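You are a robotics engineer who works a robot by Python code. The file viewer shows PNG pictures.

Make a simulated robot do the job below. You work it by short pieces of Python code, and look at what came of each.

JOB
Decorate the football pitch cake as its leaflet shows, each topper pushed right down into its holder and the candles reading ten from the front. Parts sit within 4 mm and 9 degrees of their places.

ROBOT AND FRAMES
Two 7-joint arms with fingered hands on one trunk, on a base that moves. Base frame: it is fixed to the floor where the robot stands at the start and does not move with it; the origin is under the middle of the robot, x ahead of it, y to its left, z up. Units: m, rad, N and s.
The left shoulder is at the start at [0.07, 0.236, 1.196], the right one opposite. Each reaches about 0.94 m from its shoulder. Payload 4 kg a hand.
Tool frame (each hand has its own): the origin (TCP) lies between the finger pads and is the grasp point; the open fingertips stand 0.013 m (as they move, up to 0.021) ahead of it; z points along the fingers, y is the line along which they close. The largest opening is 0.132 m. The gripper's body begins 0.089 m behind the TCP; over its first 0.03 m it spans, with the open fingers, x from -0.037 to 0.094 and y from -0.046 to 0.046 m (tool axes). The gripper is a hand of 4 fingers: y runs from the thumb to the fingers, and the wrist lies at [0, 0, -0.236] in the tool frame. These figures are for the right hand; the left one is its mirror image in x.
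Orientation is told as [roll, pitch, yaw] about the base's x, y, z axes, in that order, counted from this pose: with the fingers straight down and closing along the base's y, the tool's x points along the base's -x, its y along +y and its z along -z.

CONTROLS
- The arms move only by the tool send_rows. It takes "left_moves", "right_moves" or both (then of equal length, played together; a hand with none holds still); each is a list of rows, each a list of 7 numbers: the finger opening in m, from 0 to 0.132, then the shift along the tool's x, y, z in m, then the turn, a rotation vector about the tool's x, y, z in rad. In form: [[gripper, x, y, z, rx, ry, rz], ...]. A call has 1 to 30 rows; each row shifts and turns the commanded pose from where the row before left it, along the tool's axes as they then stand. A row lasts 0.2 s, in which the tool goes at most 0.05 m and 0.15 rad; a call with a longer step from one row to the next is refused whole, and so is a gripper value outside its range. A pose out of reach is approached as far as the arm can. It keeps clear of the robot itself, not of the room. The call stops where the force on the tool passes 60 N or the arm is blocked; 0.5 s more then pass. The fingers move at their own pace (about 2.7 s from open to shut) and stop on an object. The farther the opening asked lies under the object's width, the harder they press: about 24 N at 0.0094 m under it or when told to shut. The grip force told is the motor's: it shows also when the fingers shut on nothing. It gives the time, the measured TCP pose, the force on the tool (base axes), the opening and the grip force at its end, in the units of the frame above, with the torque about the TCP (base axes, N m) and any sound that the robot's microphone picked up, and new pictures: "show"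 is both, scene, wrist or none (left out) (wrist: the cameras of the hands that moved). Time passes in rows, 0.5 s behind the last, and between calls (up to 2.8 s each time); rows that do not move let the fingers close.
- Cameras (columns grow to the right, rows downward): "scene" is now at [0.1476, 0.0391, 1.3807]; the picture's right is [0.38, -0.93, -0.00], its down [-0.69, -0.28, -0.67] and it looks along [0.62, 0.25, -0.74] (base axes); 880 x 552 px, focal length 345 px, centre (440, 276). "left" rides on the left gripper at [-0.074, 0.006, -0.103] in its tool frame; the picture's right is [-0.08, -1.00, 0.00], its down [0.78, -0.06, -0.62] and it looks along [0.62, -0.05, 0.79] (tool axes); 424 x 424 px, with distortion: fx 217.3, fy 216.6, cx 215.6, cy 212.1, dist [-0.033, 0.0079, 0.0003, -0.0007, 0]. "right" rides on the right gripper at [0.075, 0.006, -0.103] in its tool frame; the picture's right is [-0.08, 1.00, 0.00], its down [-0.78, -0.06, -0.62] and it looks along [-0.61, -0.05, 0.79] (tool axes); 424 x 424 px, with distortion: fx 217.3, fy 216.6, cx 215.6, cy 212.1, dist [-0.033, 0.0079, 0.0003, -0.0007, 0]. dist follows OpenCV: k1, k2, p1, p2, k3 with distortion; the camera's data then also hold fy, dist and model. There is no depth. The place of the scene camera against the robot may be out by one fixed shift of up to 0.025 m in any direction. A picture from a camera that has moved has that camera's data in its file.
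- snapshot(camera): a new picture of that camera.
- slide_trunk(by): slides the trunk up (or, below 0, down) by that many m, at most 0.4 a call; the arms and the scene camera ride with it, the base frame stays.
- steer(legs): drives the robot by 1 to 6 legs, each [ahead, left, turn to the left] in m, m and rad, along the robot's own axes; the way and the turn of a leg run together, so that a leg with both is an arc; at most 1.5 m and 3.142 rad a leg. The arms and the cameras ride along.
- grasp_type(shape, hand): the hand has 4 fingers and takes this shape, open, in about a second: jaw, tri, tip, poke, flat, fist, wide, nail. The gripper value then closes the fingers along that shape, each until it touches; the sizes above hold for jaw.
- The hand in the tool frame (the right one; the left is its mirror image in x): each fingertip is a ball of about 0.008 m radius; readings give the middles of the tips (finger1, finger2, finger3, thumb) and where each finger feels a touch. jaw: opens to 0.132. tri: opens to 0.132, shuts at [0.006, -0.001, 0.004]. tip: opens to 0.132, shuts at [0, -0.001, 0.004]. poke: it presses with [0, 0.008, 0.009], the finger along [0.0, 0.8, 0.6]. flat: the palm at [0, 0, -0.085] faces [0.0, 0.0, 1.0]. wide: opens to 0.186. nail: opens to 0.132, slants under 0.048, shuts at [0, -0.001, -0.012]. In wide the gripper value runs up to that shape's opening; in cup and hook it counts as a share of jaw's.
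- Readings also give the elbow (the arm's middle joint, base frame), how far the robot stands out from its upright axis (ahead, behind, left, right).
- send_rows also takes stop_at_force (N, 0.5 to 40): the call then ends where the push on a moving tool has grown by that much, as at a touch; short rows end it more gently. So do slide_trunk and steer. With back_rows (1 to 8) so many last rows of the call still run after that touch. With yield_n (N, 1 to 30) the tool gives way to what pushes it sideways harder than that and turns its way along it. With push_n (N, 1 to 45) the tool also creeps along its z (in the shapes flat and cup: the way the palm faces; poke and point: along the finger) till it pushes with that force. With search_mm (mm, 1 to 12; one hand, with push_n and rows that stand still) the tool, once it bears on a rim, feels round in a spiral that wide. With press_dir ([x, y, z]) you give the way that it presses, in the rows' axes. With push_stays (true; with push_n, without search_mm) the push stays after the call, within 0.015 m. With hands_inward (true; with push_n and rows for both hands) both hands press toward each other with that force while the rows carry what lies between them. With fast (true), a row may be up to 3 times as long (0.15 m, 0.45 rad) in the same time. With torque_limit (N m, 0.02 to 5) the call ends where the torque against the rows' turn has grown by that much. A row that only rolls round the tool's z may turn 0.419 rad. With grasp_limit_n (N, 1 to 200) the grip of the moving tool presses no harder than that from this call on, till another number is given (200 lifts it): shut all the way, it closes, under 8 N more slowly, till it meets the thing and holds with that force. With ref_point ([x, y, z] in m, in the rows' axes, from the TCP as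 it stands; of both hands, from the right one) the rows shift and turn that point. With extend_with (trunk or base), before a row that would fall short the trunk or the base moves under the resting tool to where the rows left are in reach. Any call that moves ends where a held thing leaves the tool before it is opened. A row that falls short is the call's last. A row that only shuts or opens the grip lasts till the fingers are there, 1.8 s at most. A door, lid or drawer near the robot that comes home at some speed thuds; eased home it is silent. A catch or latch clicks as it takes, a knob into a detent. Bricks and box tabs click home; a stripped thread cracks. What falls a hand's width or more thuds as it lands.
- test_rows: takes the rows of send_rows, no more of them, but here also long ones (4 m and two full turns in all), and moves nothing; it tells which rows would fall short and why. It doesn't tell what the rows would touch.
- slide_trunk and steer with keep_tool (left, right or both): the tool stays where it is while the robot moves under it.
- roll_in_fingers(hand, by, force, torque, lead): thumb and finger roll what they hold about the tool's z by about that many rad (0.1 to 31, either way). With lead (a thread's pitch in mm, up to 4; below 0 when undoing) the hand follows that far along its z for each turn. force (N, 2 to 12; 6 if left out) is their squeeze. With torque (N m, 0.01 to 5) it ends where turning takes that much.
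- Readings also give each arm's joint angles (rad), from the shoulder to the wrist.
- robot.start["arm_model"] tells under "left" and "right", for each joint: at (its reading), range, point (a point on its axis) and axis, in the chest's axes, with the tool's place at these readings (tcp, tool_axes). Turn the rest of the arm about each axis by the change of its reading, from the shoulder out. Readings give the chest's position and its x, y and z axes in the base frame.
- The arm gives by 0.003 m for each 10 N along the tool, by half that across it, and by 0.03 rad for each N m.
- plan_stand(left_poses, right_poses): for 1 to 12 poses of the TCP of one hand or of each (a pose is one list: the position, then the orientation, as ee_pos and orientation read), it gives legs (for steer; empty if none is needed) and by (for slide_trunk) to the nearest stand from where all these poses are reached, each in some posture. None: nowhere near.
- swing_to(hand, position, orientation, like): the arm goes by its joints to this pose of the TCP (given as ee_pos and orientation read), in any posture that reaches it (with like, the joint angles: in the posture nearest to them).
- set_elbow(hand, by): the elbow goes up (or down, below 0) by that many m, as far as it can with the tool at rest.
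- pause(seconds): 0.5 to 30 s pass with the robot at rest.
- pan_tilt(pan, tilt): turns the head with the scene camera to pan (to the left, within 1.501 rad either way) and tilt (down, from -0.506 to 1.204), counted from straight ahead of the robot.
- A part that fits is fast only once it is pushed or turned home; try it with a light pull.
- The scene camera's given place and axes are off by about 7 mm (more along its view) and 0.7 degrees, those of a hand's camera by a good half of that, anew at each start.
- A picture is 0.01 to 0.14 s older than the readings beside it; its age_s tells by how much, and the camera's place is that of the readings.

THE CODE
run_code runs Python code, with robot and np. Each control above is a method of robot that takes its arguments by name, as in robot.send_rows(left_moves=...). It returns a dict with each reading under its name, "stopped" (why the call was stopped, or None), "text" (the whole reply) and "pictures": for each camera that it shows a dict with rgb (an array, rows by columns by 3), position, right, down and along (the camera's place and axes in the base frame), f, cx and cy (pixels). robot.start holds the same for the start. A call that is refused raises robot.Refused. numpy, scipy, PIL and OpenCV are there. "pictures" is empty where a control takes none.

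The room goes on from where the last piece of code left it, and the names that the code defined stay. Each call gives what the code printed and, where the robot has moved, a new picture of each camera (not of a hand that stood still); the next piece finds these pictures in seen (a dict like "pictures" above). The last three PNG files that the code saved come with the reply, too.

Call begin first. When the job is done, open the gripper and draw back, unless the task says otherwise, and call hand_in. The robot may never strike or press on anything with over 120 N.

Request:
begin()

```text
The code runs in /workdir/runs/start0.
clock: 0.0
left_ee_pos: [0.4087, 0.2621, 1.1298]
left_orientation: [-0.001, 0.001, 0.0]
left_ft_force: [-0.2, -0.5, -0.1]
left_wrist_torque: [-0.05, 0.01, -0.02]
left_finger_gap: 0.1319
left_grip_force: 0.1
left_shape: jaw
left_fingertips: [[-0.0231, 0.0736, 0.0048], [0.0003, 0.0744, 0.0047], [0.0234, 0.073, 0.0047], [0.0009, -0.0759, 0.0042]]
left_joint angles: [-0.15, 2.541, 0.534, 2.159, -1.044, 0.869, -1.946]
left_elbow: [0.1411, 0.4179, 1.4845]
right_ee_pos: [0.4051, -0.0652, 1.103]
right_orientation: [0.0, 0.002, 0.001]
right_ft_force: [0.1, -0.2, -0.4]
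right_wrist_torque: [-0.01, 0.02, 0.04]
right_finger_gap: 0.1319
right_grip_force: 0.1
right_shape: jaw
right_fingertips: [[0.0234, 0.0745, 0.005], [0.0008, 0.0734, 0.0054], [-0.0228, 0.0737, 0.0047], [-0.0001, -0.0747, 0.0041]]
right_joint angles: [2.276, 0.417, -1.66, 2.026, -1.459, 0.665, 1.618]
right_elbow: [0.3227, -0.3461, 1.4099]
trunk travel left (down, up): [-0.675, 0.265]
robot x, y, heading: [0.0026, -0.0003, -0.0]
stands out: [0.509, 0.288, 0.5, 0.409]
chest position: [0.0033, 0.0005, 1.1947]
chest axes: [[1.0, 0.0, -0.0027], [0.0, 1.0, -0.0006], [0.0027, 0.0006, 1.0]]
head pan, tilt: [0.387, 0.833]
at 0 s; pictures: scene, right, left
```

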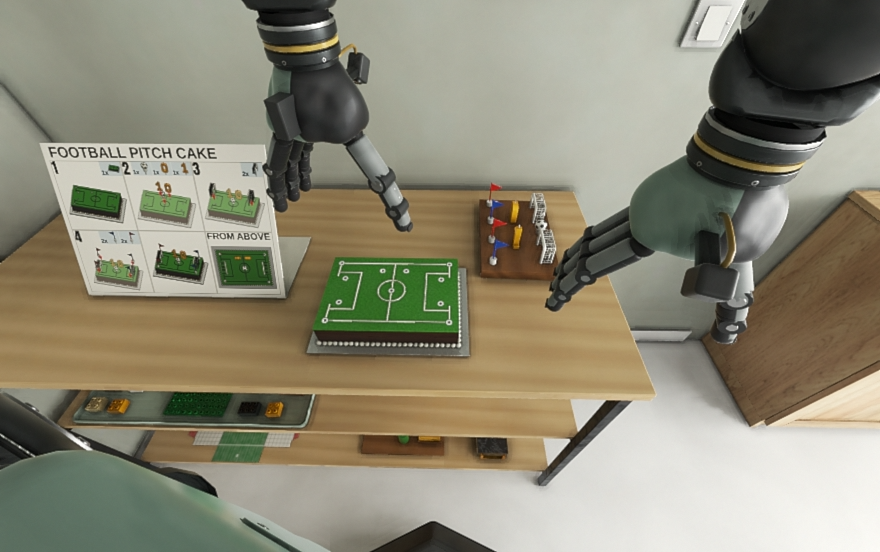

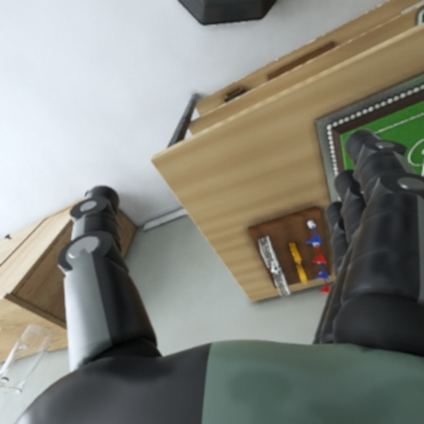

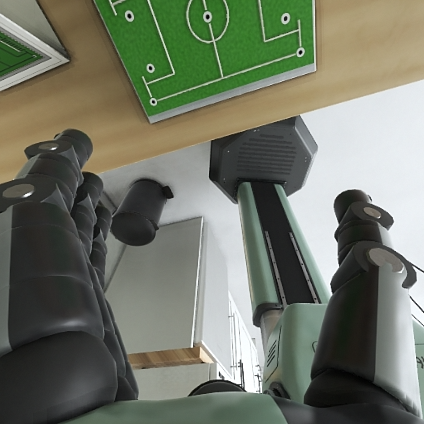

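```python
from PIL import Image
import cv2
print(robot.start.keys())
for k,v in robot.start['pictures'].items():
    print(k,{a:b for a,b in v.items() if a!='rgb'})
print(robot.start['arm_model'])
def crop(p,box,s,name):
    im=Image.fromarray(p['rgb'] if isinstance(p,dict) else p).crop(box)
    im=im.resize((int(im.width*s),int(im.height*s)),Image.LANCZOS); im.save(name)
P=robot.start['pictures']['scene']
crop(P,(30,130,320,310),4,'a.png')
crop(P,(290,170,590,370),4,'b.png')
```

```text
dict_keys(['stopped', 'text', 'clock', 'left_ee_pos', 'left_orientation', 'left_ft_force', 'left_wrist_torque', 'left_finger_gap', 'left_grip_force', 'left_shape', 'left_fingertips', 'left_joint angles', 'left_elbow', 'right_ee_pos', 'right_orientation', 'right_ft_force', 'right_wrist_torque', 'right_finger_gap', 'right_grip_force', 'right_shape', 'right_fingertips', 'right_joint angles', 'right_elbow', 'trunk travel left (down, up)', 'robot x, y, heading', 'stands out', 'chest position', 'chest axes', 'head pan, tilt', 'pictures', 'arm_model'])
scene {'position': array([0.1476, 0.0391, 1.3807]), 'right': array([ 3.775e-01, -9.260e-01, -4.000e-04]), 'down': array([-0.6869, -0.2797, -0.6708]), 'along': array([ 0.6211,  0.2535, -0.7416]), 'f': 344.8, 'cx': 440.0, 'cy': 276.0, 'age_s': 0.046}
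right {'position': array([ 0.3304, -0.0582,  1.2058]), 'right': array([ 7.650e-02,  9.971e-01, -2.000e-04]), 'down': array([ 0.7858, -0.0602,  0.6156]), 'along': array([ 0.6137, -0.0473, -0.7882]), 'f': 217.3, 'cx': 215.6, 'cy': 212.1, 'fy': 216.6, 'dist': array([-0.033 ,  0.0079,  0.0003, -0.0007,  0.    ]), 'model': 'radial', 'age_s': 0.032}
left {'position': array([0.4832, 0.2699, 1.2319]), 'right': array([ 7.850e-02, -9.969e-01, -4.000e-04]), 'down': array([-0.7834, -0.062 ,  0.6184]), 'along': array([-0.6165, -0.0482, -0.7859]), 'f': 217.3, 'cx': 215.6, 'cy': 212.1, 'fy': 216.6, 'dist': array([-0.033 ,  0.0079,  0.0003, -0.0007,  0.    ]), 'model': 'radial', 'age_s': 0.047}
{'left': {'at': [-0.15027, 2.54155, 0.53442, 2.15862, -1.04406, 0.8697, -1.94604], 'range': [[-1.15192, 2.96706], [-0.40143, 2.56563], [-2.56563, 2.56563], [0.03491, 2.51327], [-1.46608, 1.46608], [-2.00713, 2.00713], [-3.00197, 3.00197]], 'point': [[0.0667, 0.1615, 0.0006], [0.0667, 0.2348, 0.0006], [0.0794, 0.2936, 0.0857], [0.1369, 0.4175, 0.2892], [0.3451, 0.2393, 0.2232], [0.4011, 0.2613, 0.1729], [0.4014, 0.2613, 0.1179]], 'axis': [[0.0, -1.0, -0.0006], [0.9891, 0.0001, -0.147], [-0.1213, -0.5642, -0.8167], [0.4324, 0.7105, -0.5551], [-0.5965, -0.2363, -0.7671], [-0.3671, 0.9302, -0.0011], [-0.0047, -0.0007, 1.0]], 'slides': [False, False, False, False, False, False, False], 'tcp': [0.4022, 0.2615, -0.0635], 'tool_axes': [[-1.0, -0.0007, -0.0047], [-0.0007, 1.0, 0.0007], [0.0047, 0.0007, -1.0]]}, 'right': {'at': [2.27608, 0.41678, -1.65981, 2.02633, -1.45979, 0.66445, 1.61862], 'range': [[-1.15192, 2.96706], [-0.40143, 2.56563], [-2.56563, 2.56563], [0.03491, 2.51327], [-1.46608, 1.46608], [-2.00713, 2.00713], [-3.00197, 3.00197]], 'point': [[0.0667, -0.163, 0.0004], [0.0667, -0.2363, 0.0003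], [0.1391, -0.2785, 0.0623], [0.3194, -0.3484, 0.2129], [0.35, -0.0682, 0.2082], [0.3986, -0.0659, 0.1466], [0.3988, -0.0658, 0.0916]], 'axis': [[0.0, -1.0, -0.0006], [0.6504, 0.0005, -0.7596], [0.6946, -0.4052, 0.5944], [-0.6204, 0.0808, 0.7801], [0.784, 0.0368, 0.6197], [-0.0474, 0.9989, 0.0007], [0.0039, 0.0009, -1.0]], 'slides': [False, False, False, False, False, False, False], 'tcp': [0.3995, -0.0657, -0.0897], 'tool_axes': [[-1.0, 0.0004, -0.0039], [0.0004, 1.0, 0.0009], [0.0039, 0.0009, -1.0]]}}
at 0 s; pictures: a.png, b.png
```

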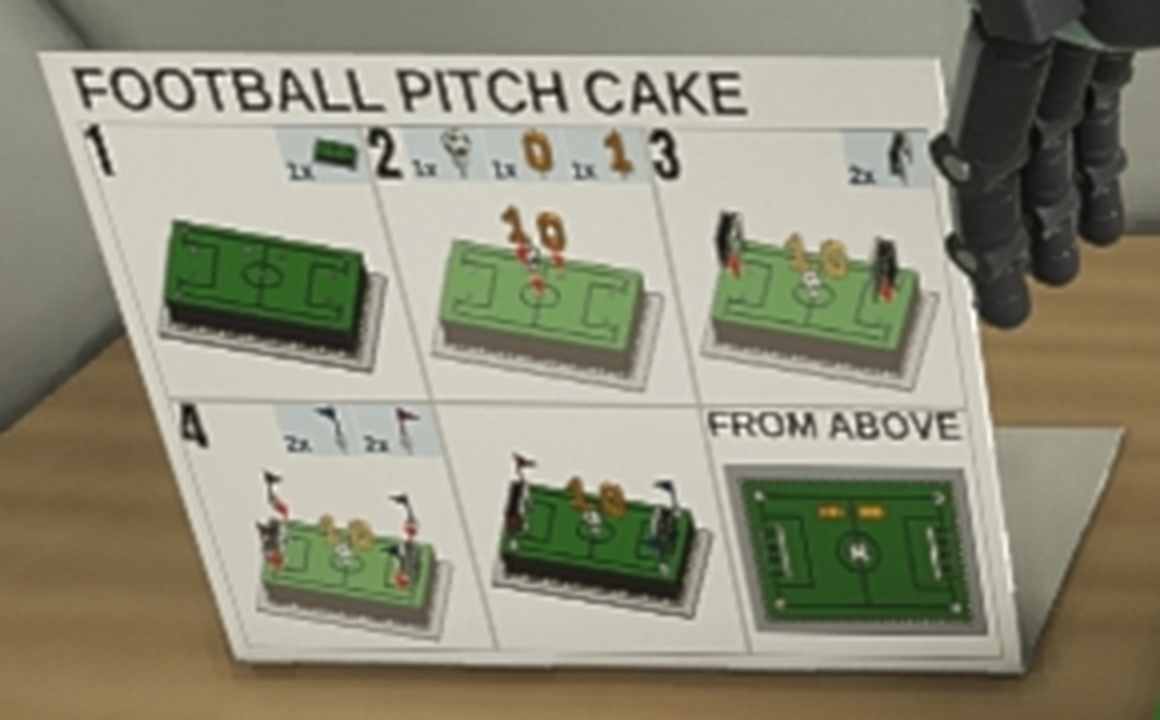

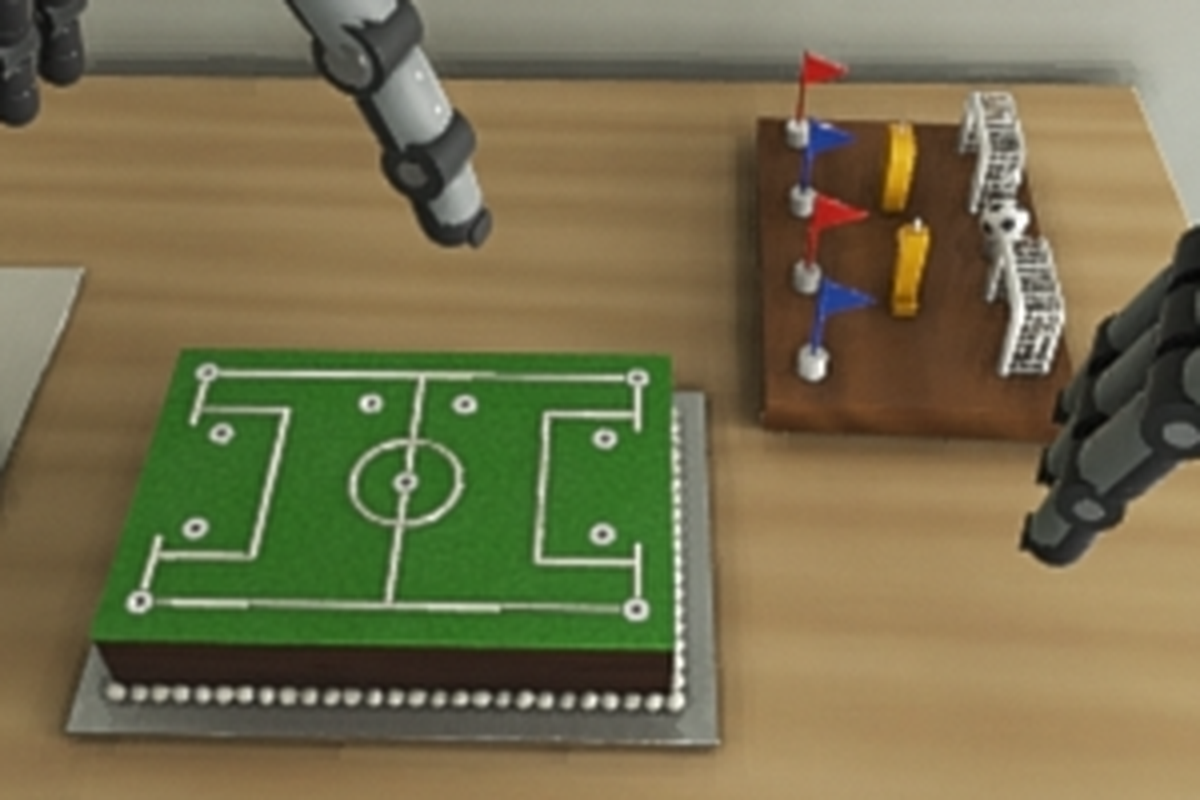

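```python
from scipy.spatial.transform import Rotation as Rot
np.set_printoptions(precision=4,suppress=True,linewidth=150)
def Kd(p):
    K=np.array([[p['f'],0,p['cx']],[0,p.get('fy',p['f']),p['cy']],[0,0,1.]])
    return K,np.array(p.get('dist',np.zeros(5)),float)
def camR(p): return np.array([p['right'],p['down'],p['along']]).T
def ray(p,u,v):
    K,d=Kd(p)
    xy=cv2.undistortPoints(np.array([[[u,v]]],float),K,d).ravel()
    r=camR(p)@np.array([xy[0],xy[1],1]); return np.array(p['position']),r/np.linalg.norm(r)
def onz(p,u,v,z):
    o,r=ray(p,u,v); return o+r*(z-o[2])/r[2]
def proj(p,X):
    K,d=Kd(p); X=np.atleast_2d(X); Xc=(X-p['position'])@camR(p)
    return cv2.projectPoints(Xc.astype(float),np.zeros(3),np.zeros(3),K,d)[0].reshape(-1,2)
def tri(obs):
    A=np.zeros((3,3));b=np.zeros(3);rs=[]
    for p,u,v in obs:
        o,r=ray(p,u,v);M=np.eye(3)-np.outer(r,r);A+=M;b+=M@o;rs.append((o,M))
    X=np.linalg.solve(A,b)
    return X,[round(float(np.linalg.norm(M@(X-o))),4) for o,M in rs]
S0=robot.start['pictures']
print(tri([(S0['scene'],325,320.25),(S0['left'],153,102)]))
print(tri([(S0['scene'],449,322.3),(S0['left'],300,52)]))
print(tri([(S0['scene'],391.4,290.5),(S0['left'],207,17)]))
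print(tri([(S0['scene'],654,398),(S0['right'],152,160)]))
crop(S0['right'],(230,180,360,310),7,'a.png')
crop(S0['scene'],(470,175,570,285),9,'b.png')
```

```text
(array([0.4026, 0.3641, 0.8644]), [0.0034, 0.0034])
(array([0.4833, 0.156 , 0.8657]), [0.0027, 0.0027])
(array([0.5092, 0.2853, 0.8667]), [0.0029, 0.0029])
(array([ 0.4842, -0.1875,  0.8441]), [0.0037, 0.0037])
at 0 s; pictures: a.png, b.png
```

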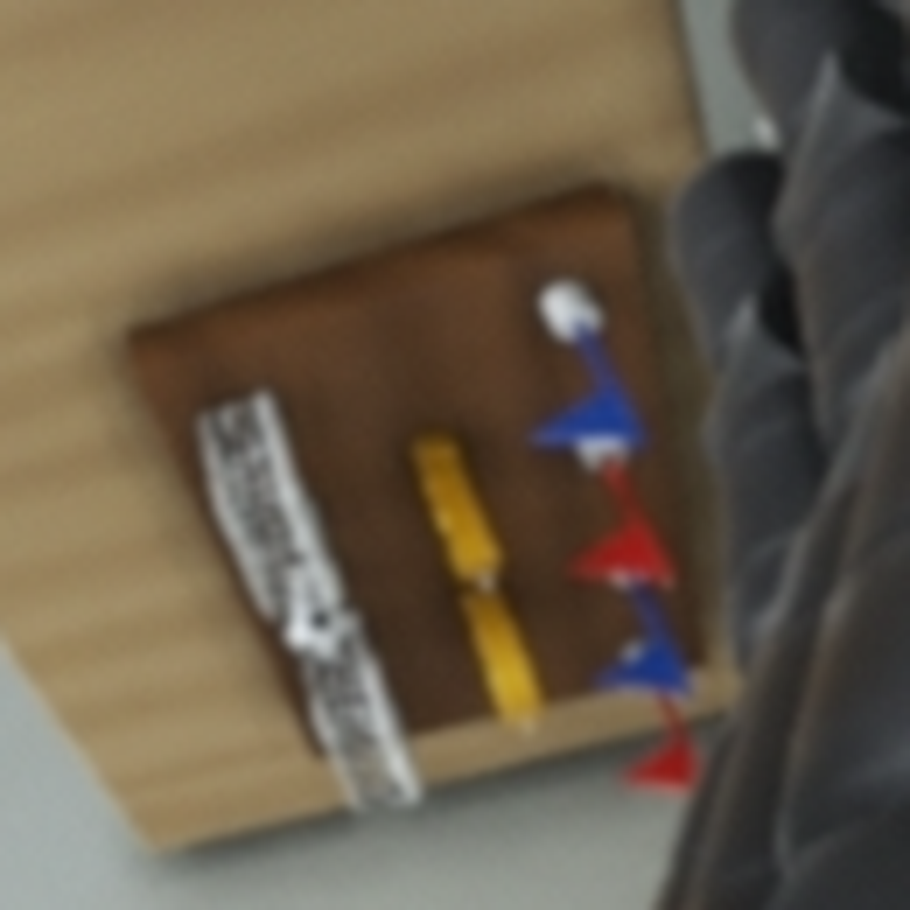

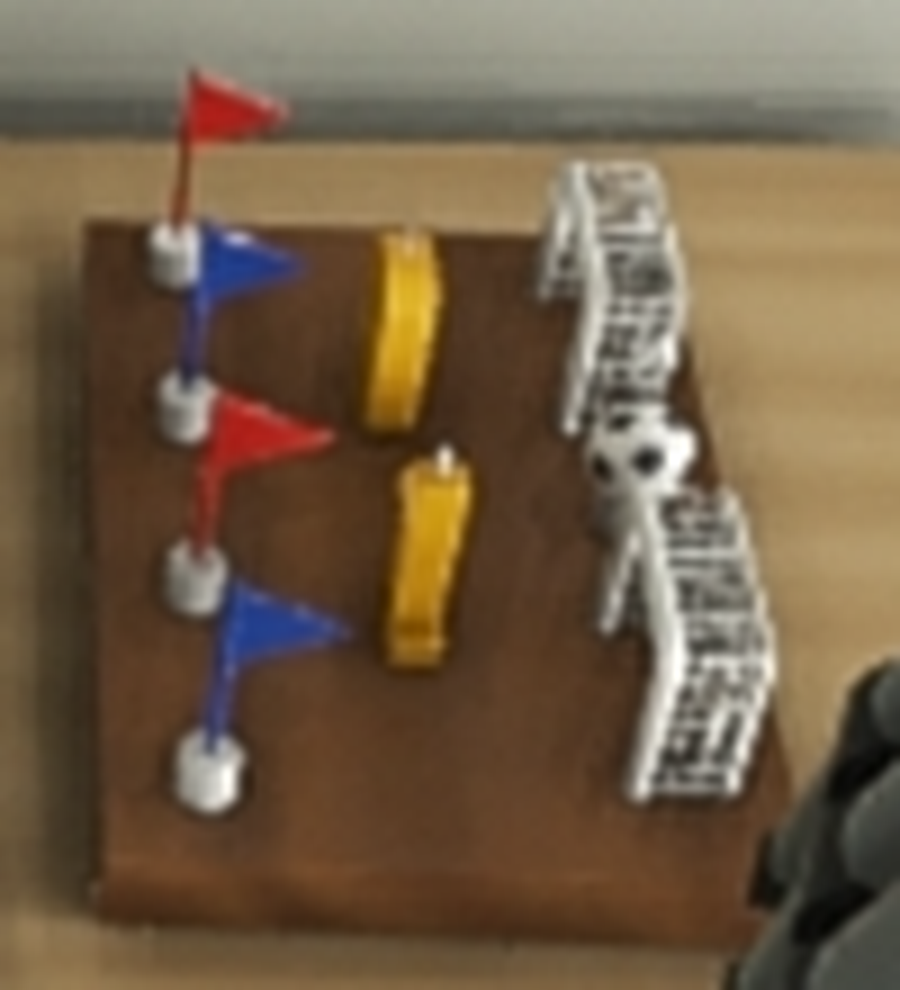

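```python
sc=S0['scene']
zt=0.822
for n,(u,v) in dict(leafBL=(89,295),leafBR=(286,297),boardNL=(307,353),boardNR=(469,356),standNL=(481,277),tabNR=(654,398),tabFR=(574,192)).items():
    print(n,onz(sc,u,v,zt))
R0=np.diag([-1.,1,-1])
def rpy2R(o): return Rot.from_euler('xyz',o).as_matrix()@R0
def R2rpy(R): return Rot.from_matrix(R@R0).as_euler('xyz')
last=robot.start
def pose(h,r=None):
    r=r or last
    return np.array(r[h+'_ee_pos']),rpy2R(r[h+'_orientation'])
A=0.372
E1=np.array([np.cos(A),np.sin(A),0]);E2=np.array([-np.sin(A),np.cos(A),0]);EZ=np.array([0,0,1.])
# leaflet top corners: assume same lateral coordinate as bottom corners
bl=onz(sc,89,295,zt);br=onz(sc,286,297,zt)
for (u,v),b in (((40,143),bl),((265,145),br)):
    o,r=ray(sc,u,v); t=((b-o)@E2)/(r@E2); print(o+t*r)
```

```text
leafBL [0.2904 0.8868 0.822 ]
leafBR [0.4409 0.5034 0.822 ]
boardNL [0.3495 0.3828 0.822 ]
boardNR [0.4549 0.108  0.822 ]
standNL [0.6465 0.1462 0.822 ]
tabNR [ 0.497  -0.2006  0.822 ]
tabFR [1.051  0.0022 0.822 ]
[0.4291 0.9409 1.0777]
[0.5787 0.5571 1.0769]
at 0 s; pictures: none, as the robot has not moved
```

```python
CAM={'left':np.array([-0.074,0.006,-0.103]),'right':np.array([0.075,0.006,-0.103])}
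gap={'left':0.132,'right':0.132}
def mkrows(p0,Ra,p1,Rb,g,step=0.04,rstep=0.12,n=None):
    w=Rot.from_matrix(Ra.T@Rb).as_rotvec()
    n=n or max(1,int(np.ceil(max(np.linalg.norm(p1-p0)/step,np.linalg.norm(w)/rstep))))
    rows=[];R=Ra.copy()
    for i in range(n):
        rows.append([float(g)]+list(map(float,R.T@(p1-p0)/n))+list(map(float,w/n)))
        R=R@Rot.from_rotvec(w/n).as_matrix()
    return rows
def brief(r,h):
    print(h,'t',r['clock'],'pos',r[h+'_ee_pos'],'ori',r[h+'_orientation'],'F',r[h+'_ft_force'],'gap',r[h+'_finger_gap'],'gf',r[h+'_grip_force'],'stop',r['stopped'])
def send(h,rows,quiet=False,**kw):
    global last
    r=robot.send_rows(**{h+'_moves':rows},**kw); last=r; gap[h]=rows[-1][0]
    if not quiet: brief(r,h)
    return r
def move(h,p,R=None,g=None,step=0.04,rstep=0.12,quiet=False,**kw):
    p0,Ra=pose(h); R=Ra if R is None else R; g=gap[h] if g is None else g
    rows=mkrows(p0,Ra,np.array(p,float),R,g,step,rstep)
    for i in range(0,len(rows),30):
        r=send(h,rows[i:i+30],quiet=quiet,**kw)
        if r['stopped']: 
            print(r['text']);break
    return r
def test(h,p,R):
    p0,Ra=pose(h)
    r=robot.test_rows(**{h+'_moves':mkrows(p0,Ra,np.array(p,float),R,gap[h],0.05,0.15)}); print(r['text'])
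LC=np.array([0.435,0.722,0.95]); LN=-E1*np.cos(0.5)+EZ*np.sin(0.5)
Rl=rpy2R([0,-1.3,A])
cam=LC+0.27*LN+np.array([0,0,0.02])
pl=cam-Rl@CAM['left'];print(pl,(pl-LC)@LN)
test('left',pl,Rl)
```

```text
[0.2905 0.6592 1.0006] 0.16246924978434155
left hand would fall short: row 3, 4, 5, 6, 7, 8, 9 (row 3: joint 4, 5 at its end (1 is at the shoulder); short by 0.015 m and 0.052 rad; another posture of the arm reaches the last pose; with extend_with the robot looks for a place from which the rows are in reach)
left fingertips at the last pose, as now bent (base frame): [[0.272, 0.732, 1.022], [0.266, 0.73, 1.0], [0.261, 0.728, 0.978], [0.32, 0.59, 1.0]]
at 0 s; pictures: scene
```

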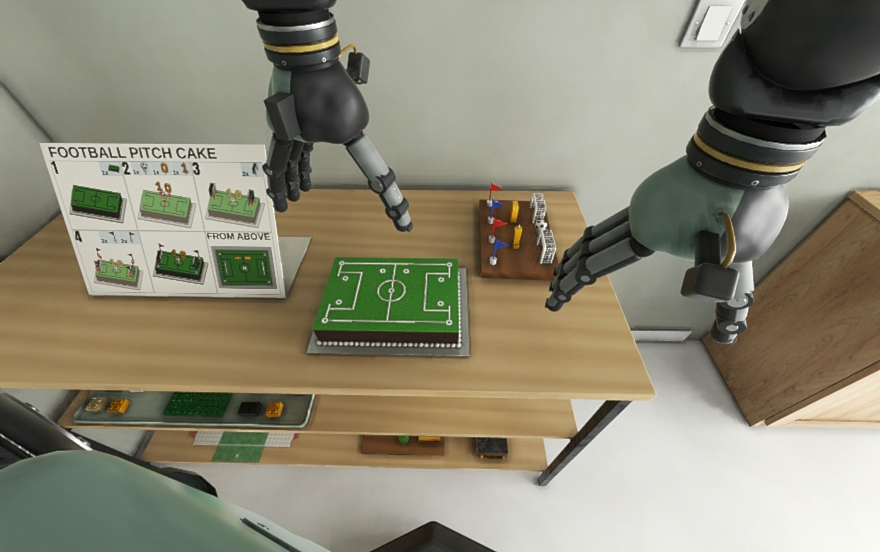

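```python
from scipy.optimize import least_squares
AM=robot.start['arm_model']
def fk_chest(h,q,pts=False):
    m=AM[h];R=np.eye(3);t=np.zeros(3);P=[]
    for i in range(7):
        a=np.array(m['axis'][i]);a=a/np.linalg.norm(a);c=np.array(m['point'][i])
        P.append(R@c+t)
        Ri=Rot.from_rotvec(a*(q[i]-m['at'][i])).as_matrix()
        t=R@(c-Ri@c)+t;R=R@Ri
    T=np.array(m['tool_axes']).T
    if pts: return np.array(P)
    return R@np.array(m['tcp'])+t,R@T
def chest(r=None):
    r=r or last
    return np.array(r['chest position']),np.array(r['chest axes']).T
def fk(h,q,ch=None):
    c,C=ch or chest();p,R=fk_chest(h,q);return c+C@p,C@R
def ik(h,p,R,q0=None,ch=None,n=12,seed=0):
    rg=np.array(AM[h]['range']);mid=rg.mean(1);hw=(rg[:,1]-rg[:,0])/2
    rng=np.random.default_rng(seed);out=[]
    def res(q):
        pp,RR=fk(h,q,ch)
        return np.r_[(pp-p)*100,Rot.from_matrix(R.T@RR).as_rotvec()*30,0.3*((q-mid)/hw)**3]
    for k in range(n):
        qi=np.clip(q0,rg[:,0]+.01,rg[:,1]-.01) if (k==0 and q0 is not None) else mid+hw*rng.uniform(-.8,.8,7)
        s=least_squares(res,qi,bounds=(rg[:,0],rg[:,1]),max_nfev=60)
        e=np.linalg.norm(s.fun[:6])
        if e<0.15 and not any(np.abs(s.x-o[1]).max()<0.2 for o in out):
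            c,C=ch or chest()
            out.append((float(np.min(hw-np.abs(s.x-mid))),s.x,c+C@fk_chest(h,s.x,True)[3]))
    return sorted(out,key=lambda o:-o[0])
for h in('left','right'): print(fk(h,last[h+'_joint angles'])[0],last[h+'_ee_pos'])
import time;t=time.time()
for o in ik('left',pl,Rl): print(o)
print(time.time()-t)
for o in ik('left',pl+[0,-0.05,0.15],Rl): print(o)
```

```text
[0.4053 0.2621 1.1299] [0.4087, 0.2621, 1.1298]
[ 0.4025 -0.0651  1.104 ] [0.4051, -0.0652, 1.103]
(0.31299311113361794, array([-0.6214,  0.2562,  1.5218,  2.2003, -1.0528, -0.1035,  2.5881]), array([-0.1197,  0.3536,  0.9274]))
(4.440892098500626e-16, array([ 1.1468,  2.4831, -2.0532,  2.227 ,  0.5273, -0.0093,  3.002 ]), array([-0.1707,  0.4698,  1.2878]))
1.7876992225646973
at 0 s; pictures: none, as the robot has not moved
```

```python
last=robot.steer(legs=[[0,0,A]]);print(last['text'])
for o in ik('left',pl,Rl,n=16): print(o)
print()
for o in ik('left',pl+[0,0,0.12],Rl,n=16): print(o)
test('left',pl,Rl)
```

```text
clock: 1.7
left_ee_pos: [0.2856, 0.3923, 1.1297]
left_orientation: [0.0, 0.0, 0.373]
left_ft_force: [0.5, 0.2, 0.3]
left_wrist_torque: [0.03, 0.03, 0.0]
left_finger_gap: 0.1319
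left_grip_force: 0.1
left_shape: jaw
left_fingertips: [[-0.0231, 0.0736, 0.0048], [0.0003, 0.0744, 0.0047], [0.0234, 0.073, 0.0047], [0.0009, -0.0759, 0.0042]]
left_joint angles: [-0.15, 2.541, 0.534, 2.157, -1.044, 0.871, -1.948]
left_elbow: [-0.0181, 0.4418, 1.4826]
right_ee_pos: [0.4024, 0.0867, 1.1027]
right_orientation: [0.0, 0.003, 0.372]
right_ft_force: [0.7, -0.7, -0.3]
right_wrist_torque: [0.01, -0.01, 0.03]
right_finger_gap: 0.1319
right_grip_force: 0.0
right_shape: jaw
right_fingertips: [[0.0234, 0.0745, 0.005], [0.0008, 0.0734, 0.0054], [-0.0228, 0.0737, 0.0047], [-0.0001, -0.0747, 0.0041]]
right_joint angles: [2.276, 0.415, -1.662, 2.025, -1.461, 0.665, 1.618]
right_elbow: [0.4296, -0.2056, 1.4073]
trunk travel left (down, up): [-0.675, 0.265]
robot x, y, heading: [0.0047, -0.0004, 0.374]
stands out: [0.509, 0.288, 0.499, 0.409]
chest position: [0.0033, 0.0009, 1.1947]
chest axes: [[0.9315, 0.3636, -0.0029], [-0.3636, 0.9316, 0.0], [0.0027, 0.0011, 1.0]]
head pan, tilt: [0.387, 0.833]
(0.3255453031107072, array([-0.3231,  0.5163,  0.9137,  2.1877, -0.9618, -0.3333,  2.5831]), array([-0.159 ,  0.3971,  0.9144]))
(0.042742030266138986, array([ 1.4162,  1.9873, -1.9117,  2.2174,  0.2007, -0.2198,  2.9592]), array([-0.2456,  0.5096,  1.2026]))
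(0.01290488316772298, array([ 0.9461, -0.2445,  1.3476,  2.1983,  0.7757, -1.9942, -0.5032]), array([0.2638, 0.2964, 0.9993]))
(4.440892098500626e-16, array([-0.545 ,  2.3   , -0.878 ,  2.1645,  1.2586, -0.4179, -3.002 ]), array([-0.0008,  0.5465,  1.3673]))
(4.440892098500626e-16, array([ 2.5845,  0.8364,  2.2651,  2.1637,  1.2704, -0.4219, -3.002 ]), array([0.0022, 0.5465, 1.3671]))

(0.1963595372490059, array([ 2.7689,  0.4556,  2.0656,  2.2531,  1.2697, -0.3508, -2.6775]), array([0.0302, 0.4539, 1.469 ]))
(0.10370707818203506, array([ 0.6049,  2.2342, -1.0878,  2.2945,  0.2963, -0.1985, -2.8983]), array([-0.216 ,  0.4794,  1.3616]))
(4.440892098500626e-16, array([-0.1131,  0.7702,  1.0267,  2.2511, -1.2955, -0.357 ,  3.002 ]), array([-0.1242,  0.4836,  0.9643]))
every row is in reach
left fingertips at the last pose, as now bent (base frame): [[0.273, 0.732, 1.022], [0.267, 0.73, 0.999], [0.261, 0.727, 0.977], [0.32, 0.589, 1.0]]
at 2 s; pictures: scene, right, left
```

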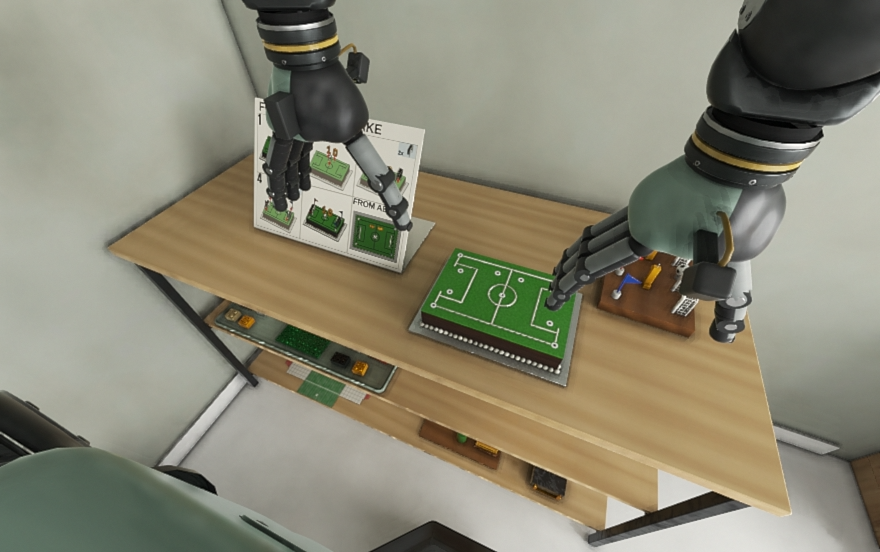

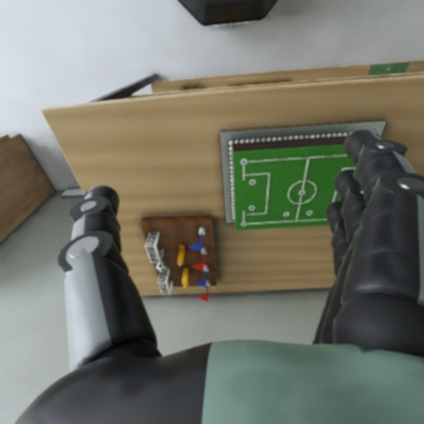

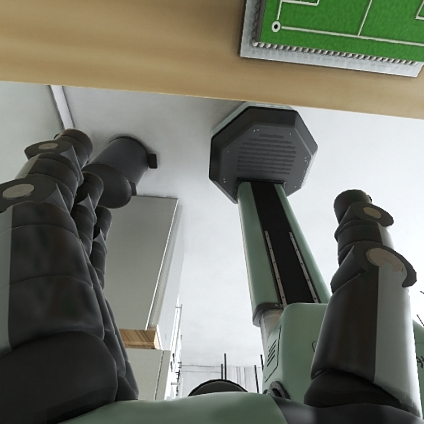

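```python
S1=dict(seen)
r=move('left',pl,Rl,show='wrist')
print(r['left_joint angles'],r['left_elbow'])
crop(r['pictures']['left'],(0,0,424,424),2.5,'a.png')
```

```text
left t 6.1 pos [0.2902, 0.6586, 0.9995] ori [-0.014, -1.298, 0.386] F [0.5, 0.2, -0.4] gap 0.132 gf 0.1 stop None
[-0.564, 2.313, -0.887, 2.182, 1.292, -0.428, -3.014] [0.0025, 0.5466, 1.3684]
at 6 s; pictures: scene, left, a.png
```

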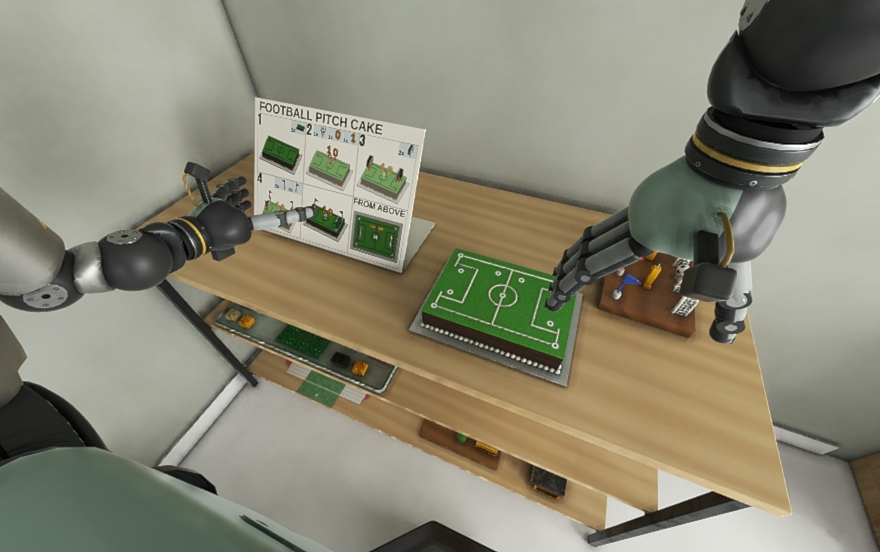

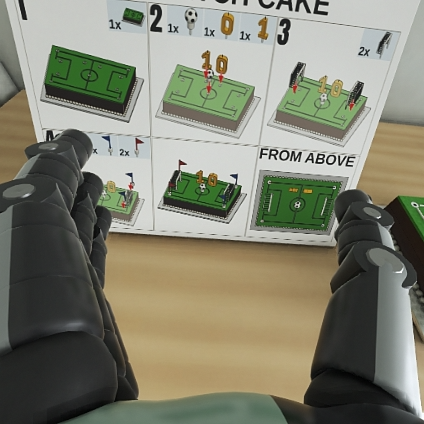

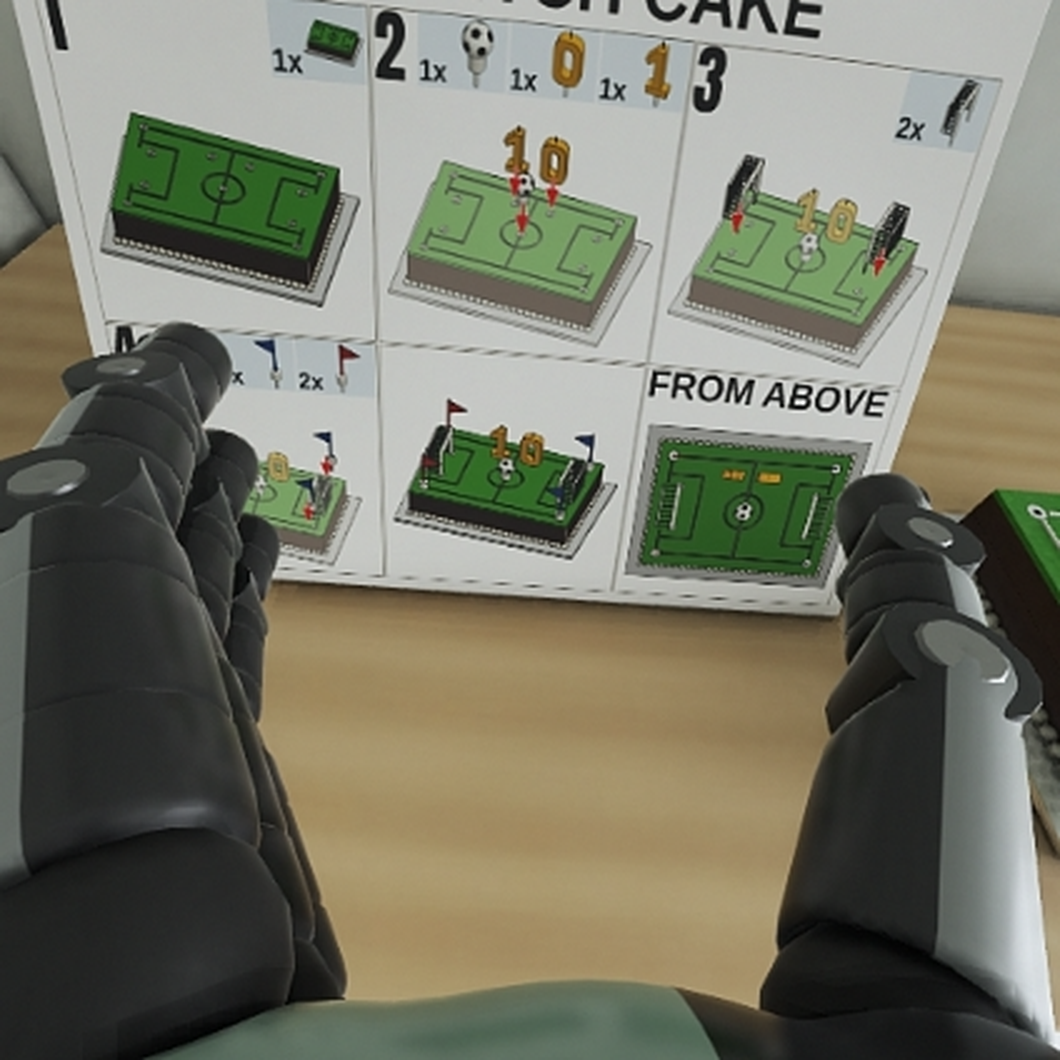

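```python
L1=r['pictures']['left']; sc2=seen['scene']
print(tri([(L1,335,246),(sc2,401.5,272.5),(sc,286,297)]))
print(tri([(sc2,254,228),(sc,89,295)]))
print(tri([(sc2,255,97),(sc,40,143)]))
print(tri([(L1,297.5,204.5),(sc2,376,238),(sc,244.5,268)]))
print(tri([(L1,202.5,187.5),(sc,178,260)]))
print(tri([(L1,88,75),(sc2,281,152),(sc,95.5,198.5)]))
print(tri([(S1['right'],43,109),(S0['right'],152,160),(sc2,791,515)]))
print(tri([(S1['left'],276.5,26),(S0['left'],153,102)]))
```

```text
(array([0.4379, 0.505 , 0.8206]), [0.0049, 0.0028, 0.0036])
(array([0.2979, 0.9355, 0.789 ]), [0.0012, 0.0012])
(array([0.4595, 1.0377, 1.0459]), [0.0008, 0.0008])
(array([0.4401, 0.5855, 0.8736]), [0.0033, 0.0007, 0.0027])
(array([0.4   , 0.7131, 0.8846]), [0.0032, 0.0032])
(array([0.4119, 0.867 , 0.985 ]), [0.001, 0.0017, 0.0023])
(array([ 0.4923, -0.191 ,  0.8275]), [0.0059, 0.0012, 0.0069])
(array([0.4047, 0.3624, 0.8619]), [0.0011, 0.0011])
at 6 s; pictures: none, as the robot has not moved
```

```python
def W(s,t,z): return s*E1+t*E2+z*EZ
def TT(X): X=np.array(X);return np.array([X@E1,X@E2,X@EZ]).T
print(TT(pl),TT([0.44,0.5855,0.8736]),TT([0.4,0.7131,0.8846]),TT([0.4379,0.505,0.82]))
Rl2=rpy2R([0,-1.4,A])
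test('left',W(0.575,0.45,0.895),Rl2)
```

```text
[0.5102 0.5085 1.0006] [0.6227 0.3855 0.8736] [0.6318 0.5189 0.8846] [0.5915 0.3113 0.82  ]
left hand would fall short: row 1, 2, 3 (row 1: joint 5, 7 at its end (1 is at the shoulder); short by 0.021 m and 0.017 rad; another posture of the arm reaches the last pose; with extend_with the robot looks for a place from which the rows are in reach)
left fingertips at the last pose, as now bent (base frame): [[0.352, 0.701, 0.918], [0.349, 0.699, 0.896], [0.345, 0.698, 0.873], [0.402, 0.559, 0.895]]
at 6 s; pictures: scene
```

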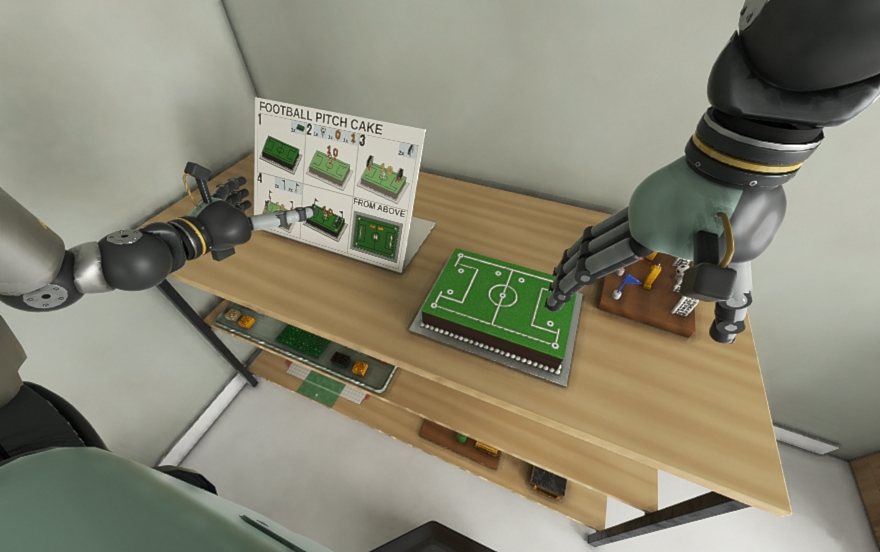

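```python
last=robot.slide_trunk(by=-0.11);brief(last,'left');brief(last,'right')
p,R=pose('left')
tp=W(0.575,0.45,p[2])
r=robot.test_rows(left_moves=mkrows(p,R,tp,Rl,0.132));print(r['text'])
```

```text
left t 8.0 pos [0.2905, 0.6583, 0.8911] ori [-0.015, -1.296, 0.388] F [0.2, -0.1, 0.4] gap 0.132 gf 0.0 stop None
right t 8.0 pos [0.4008, 0.0863, 0.9945] ori [-0.002, 0.001, 0.372] F [-0.1, -0.3, 0.2] gap 0.1319 gf 0.1 stop None
every row is in reach
left fingertips at the last pose, as now bent (base frame): [[0.355, 0.701, 0.911], [0.349, 0.699, 0.889], [0.343, 0.696, 0.867], [0.402, 0.558, 0.889]]
at 8 s; pictures: scene, right, left
```

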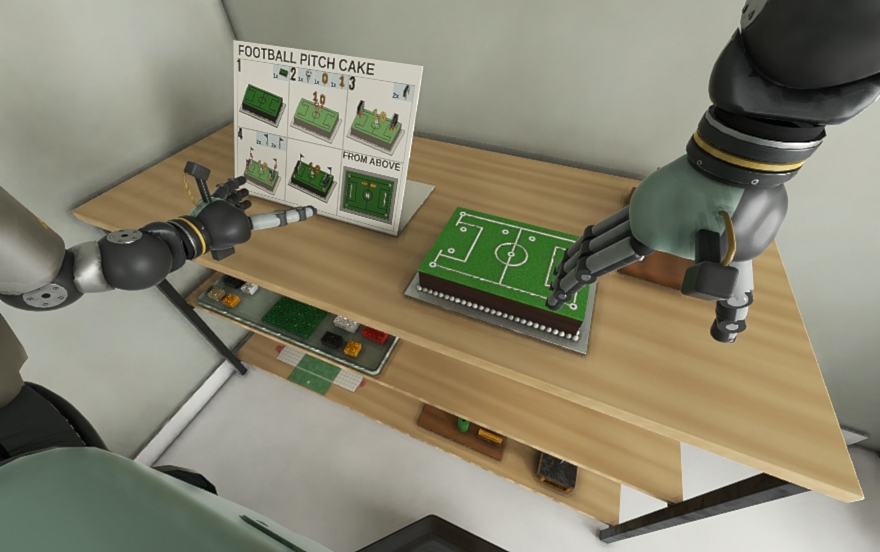

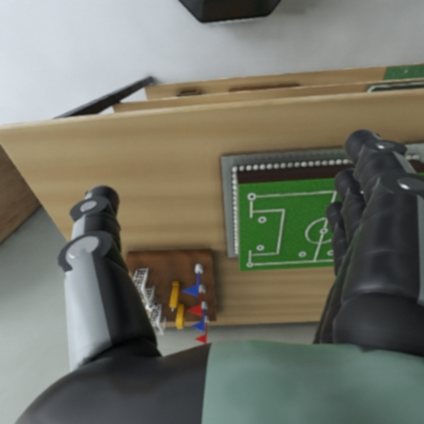

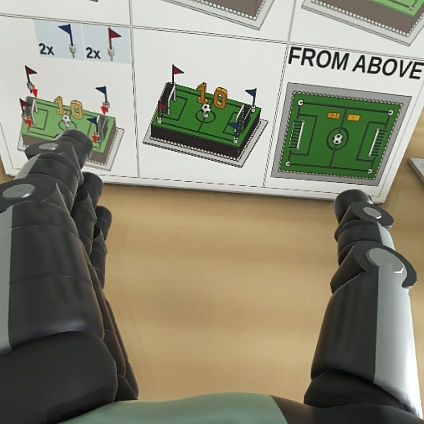

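```python
S2=dict(seen)
LP=[]
for t_ in (0.40,0.52,0.63):
    r=move('left',W(0.575,t_,0.885),Rl,show='wrist',stop_at_force=8)
    LP.append(r['pictures']['left'])
for i,pp in enumerate(LP): crop(pp,(100,0,340,200),4.5,'abc'[i]+'.png')
```

```text
left t 13.4 pos [0.3886, 0.5816, 0.8854] ori [-0.006, -1.303, 0.382] F [-0.8, -0.2, -0.1] gap 0.132 gf 0.0 stop None
left t 18.7 pos [0.3469, 0.6966, 0.8861] ori [0.002, -1.299, 0.367] F [-0.2, -0.3, 0.2] gap 0.132 gf 0.1 stop None
left t 23.5 pos [0.3071, 0.7934, 0.8833] ori [0.003, -1.3, 0.365] F [0.4, 1.2, -1.1] gap 0.132 gf 0.0 stop None
at 23 s; pictures: scene, left, a.png, b.png, c.png
```

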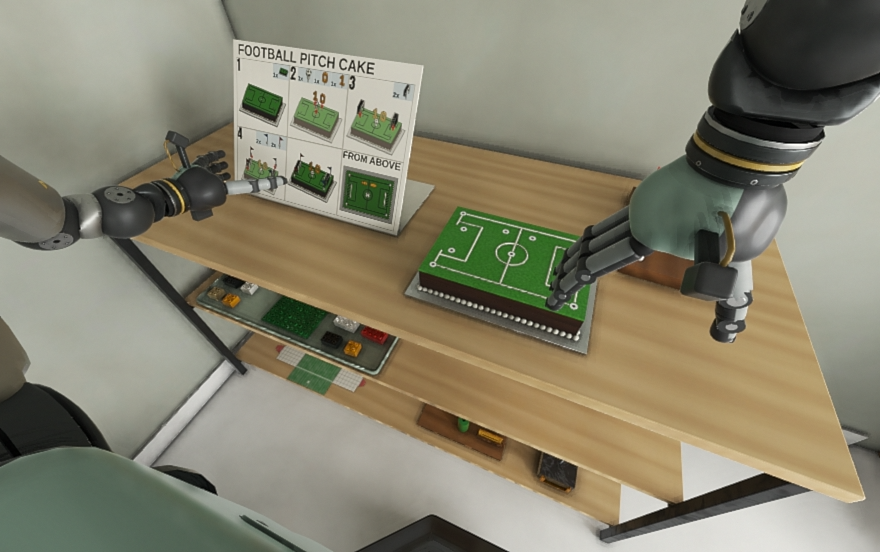

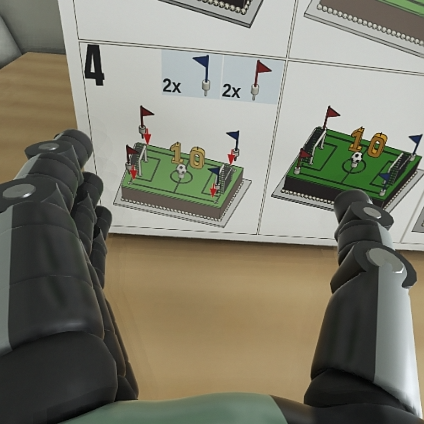

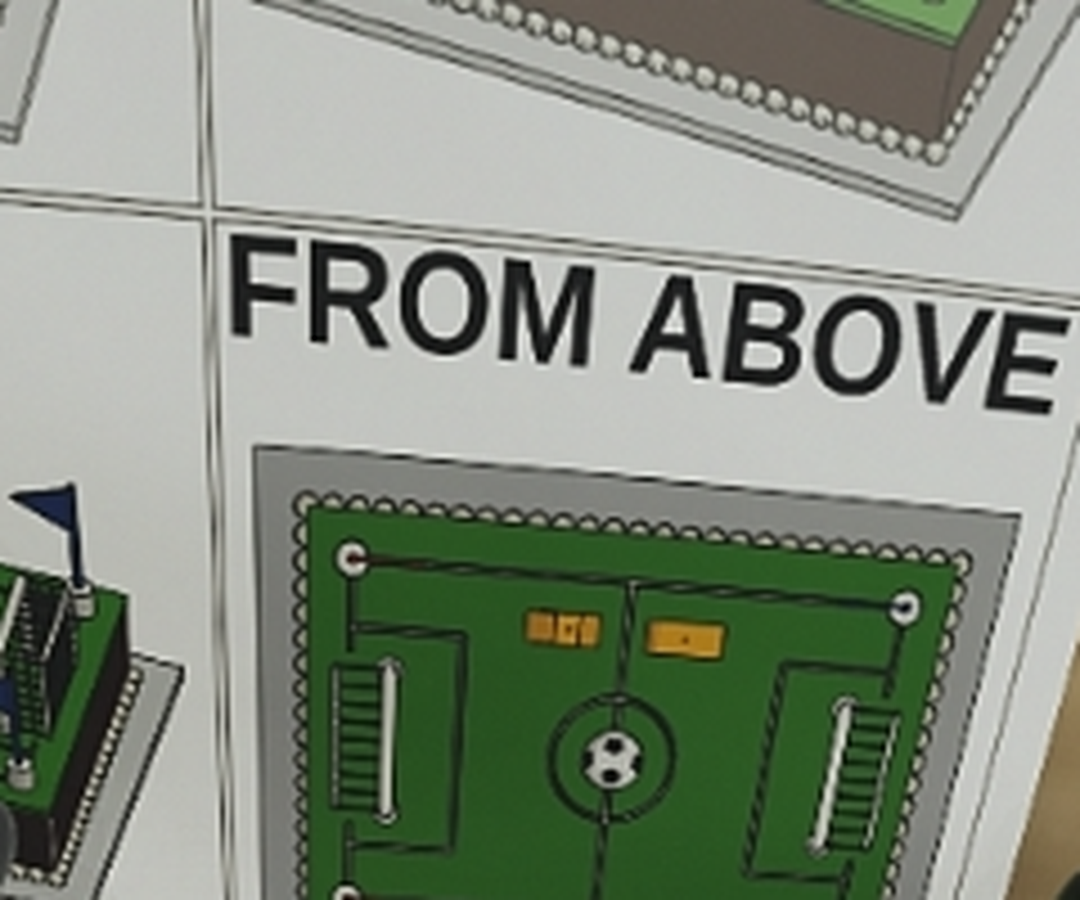

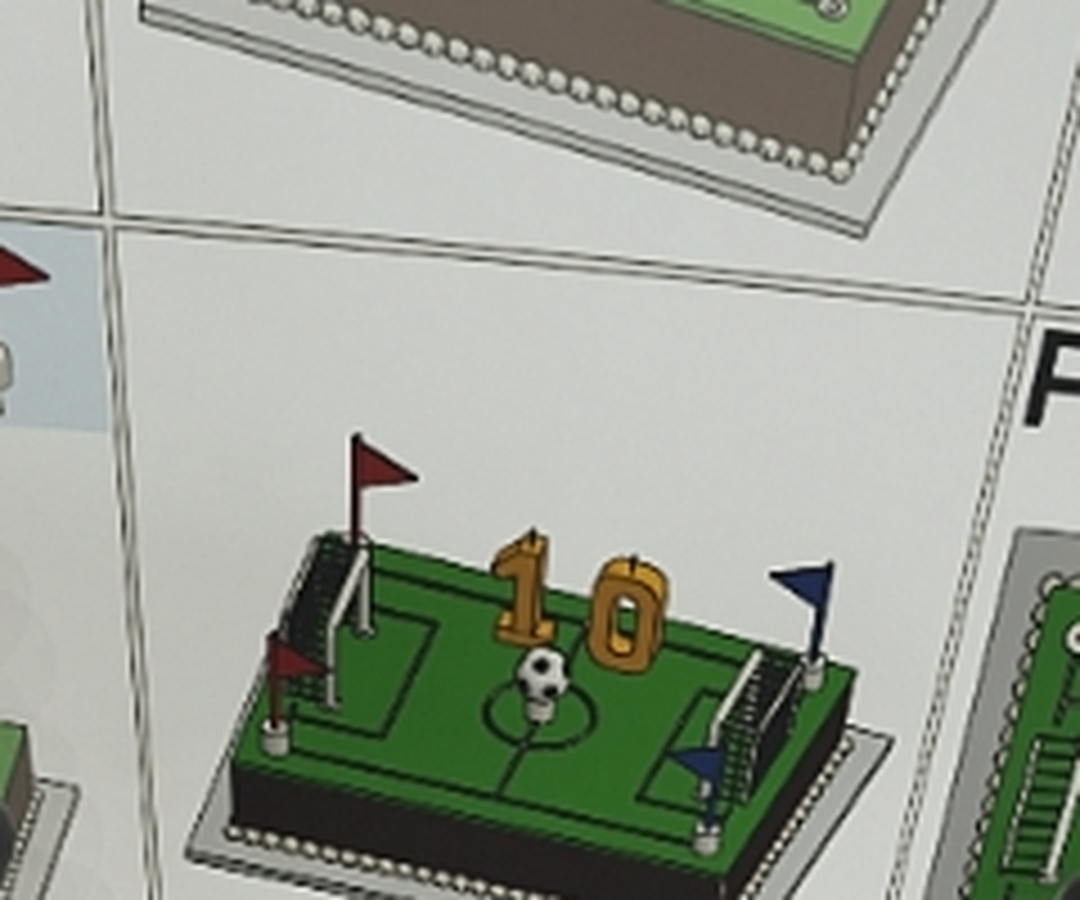

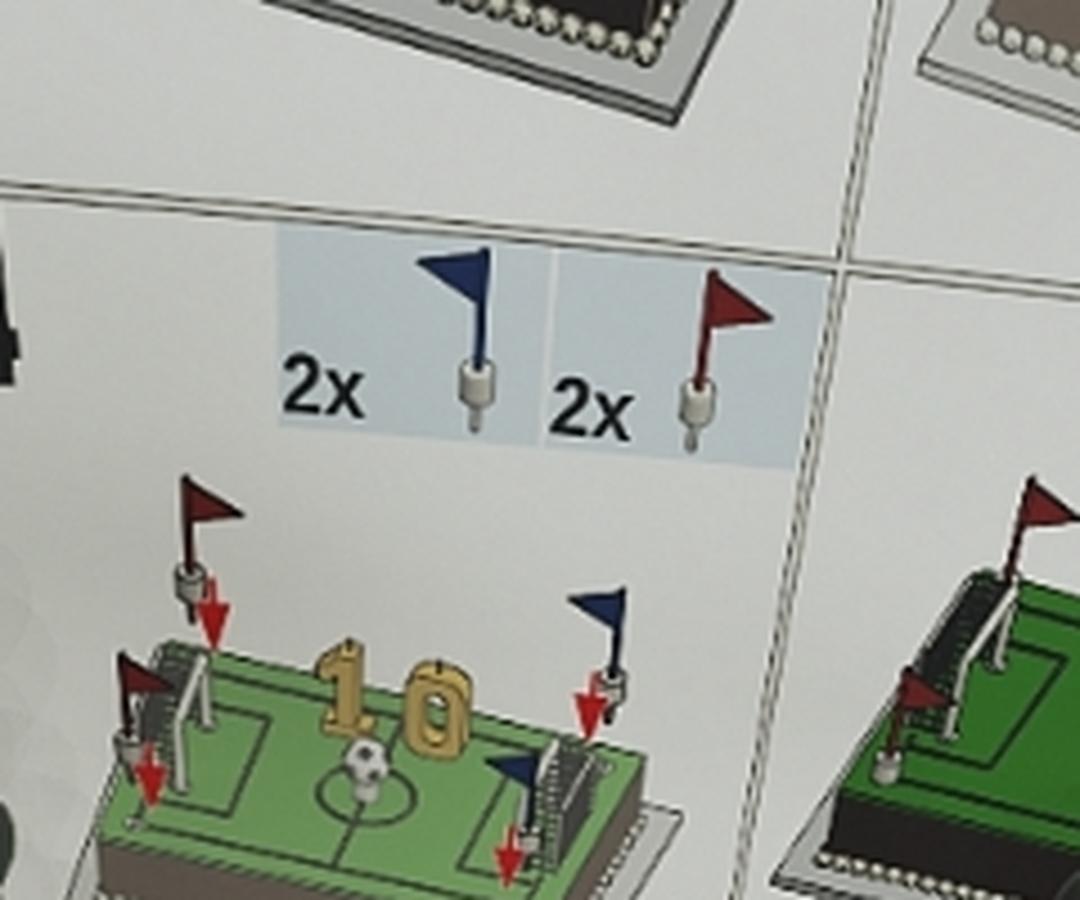

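```python
crop(LP[0],(145,90,335,250),6,'a.png')
move('left',W(0.56,0.52,0.885),Rl,quiet=True)
last=robot.slide_trunk(by=0.11)
r=move('left',W(0.62,0.47,0.995),Rl,show='wrist',stop_at_force=8)
LP.append(r['pictures']['left'])
crop(LP[-1],(60,30,400,240),4,'b.png')
```

```text
left t 30.3 pos [0.4062, 0.6637, 0.9972] ori [0.01, -1.3, 0.362] F [-0.2, 0.4, -0.5] gap 0.132 gf 0.1 stop None
at 30 s; pictures: scene, right, left, a.png, b.png
```

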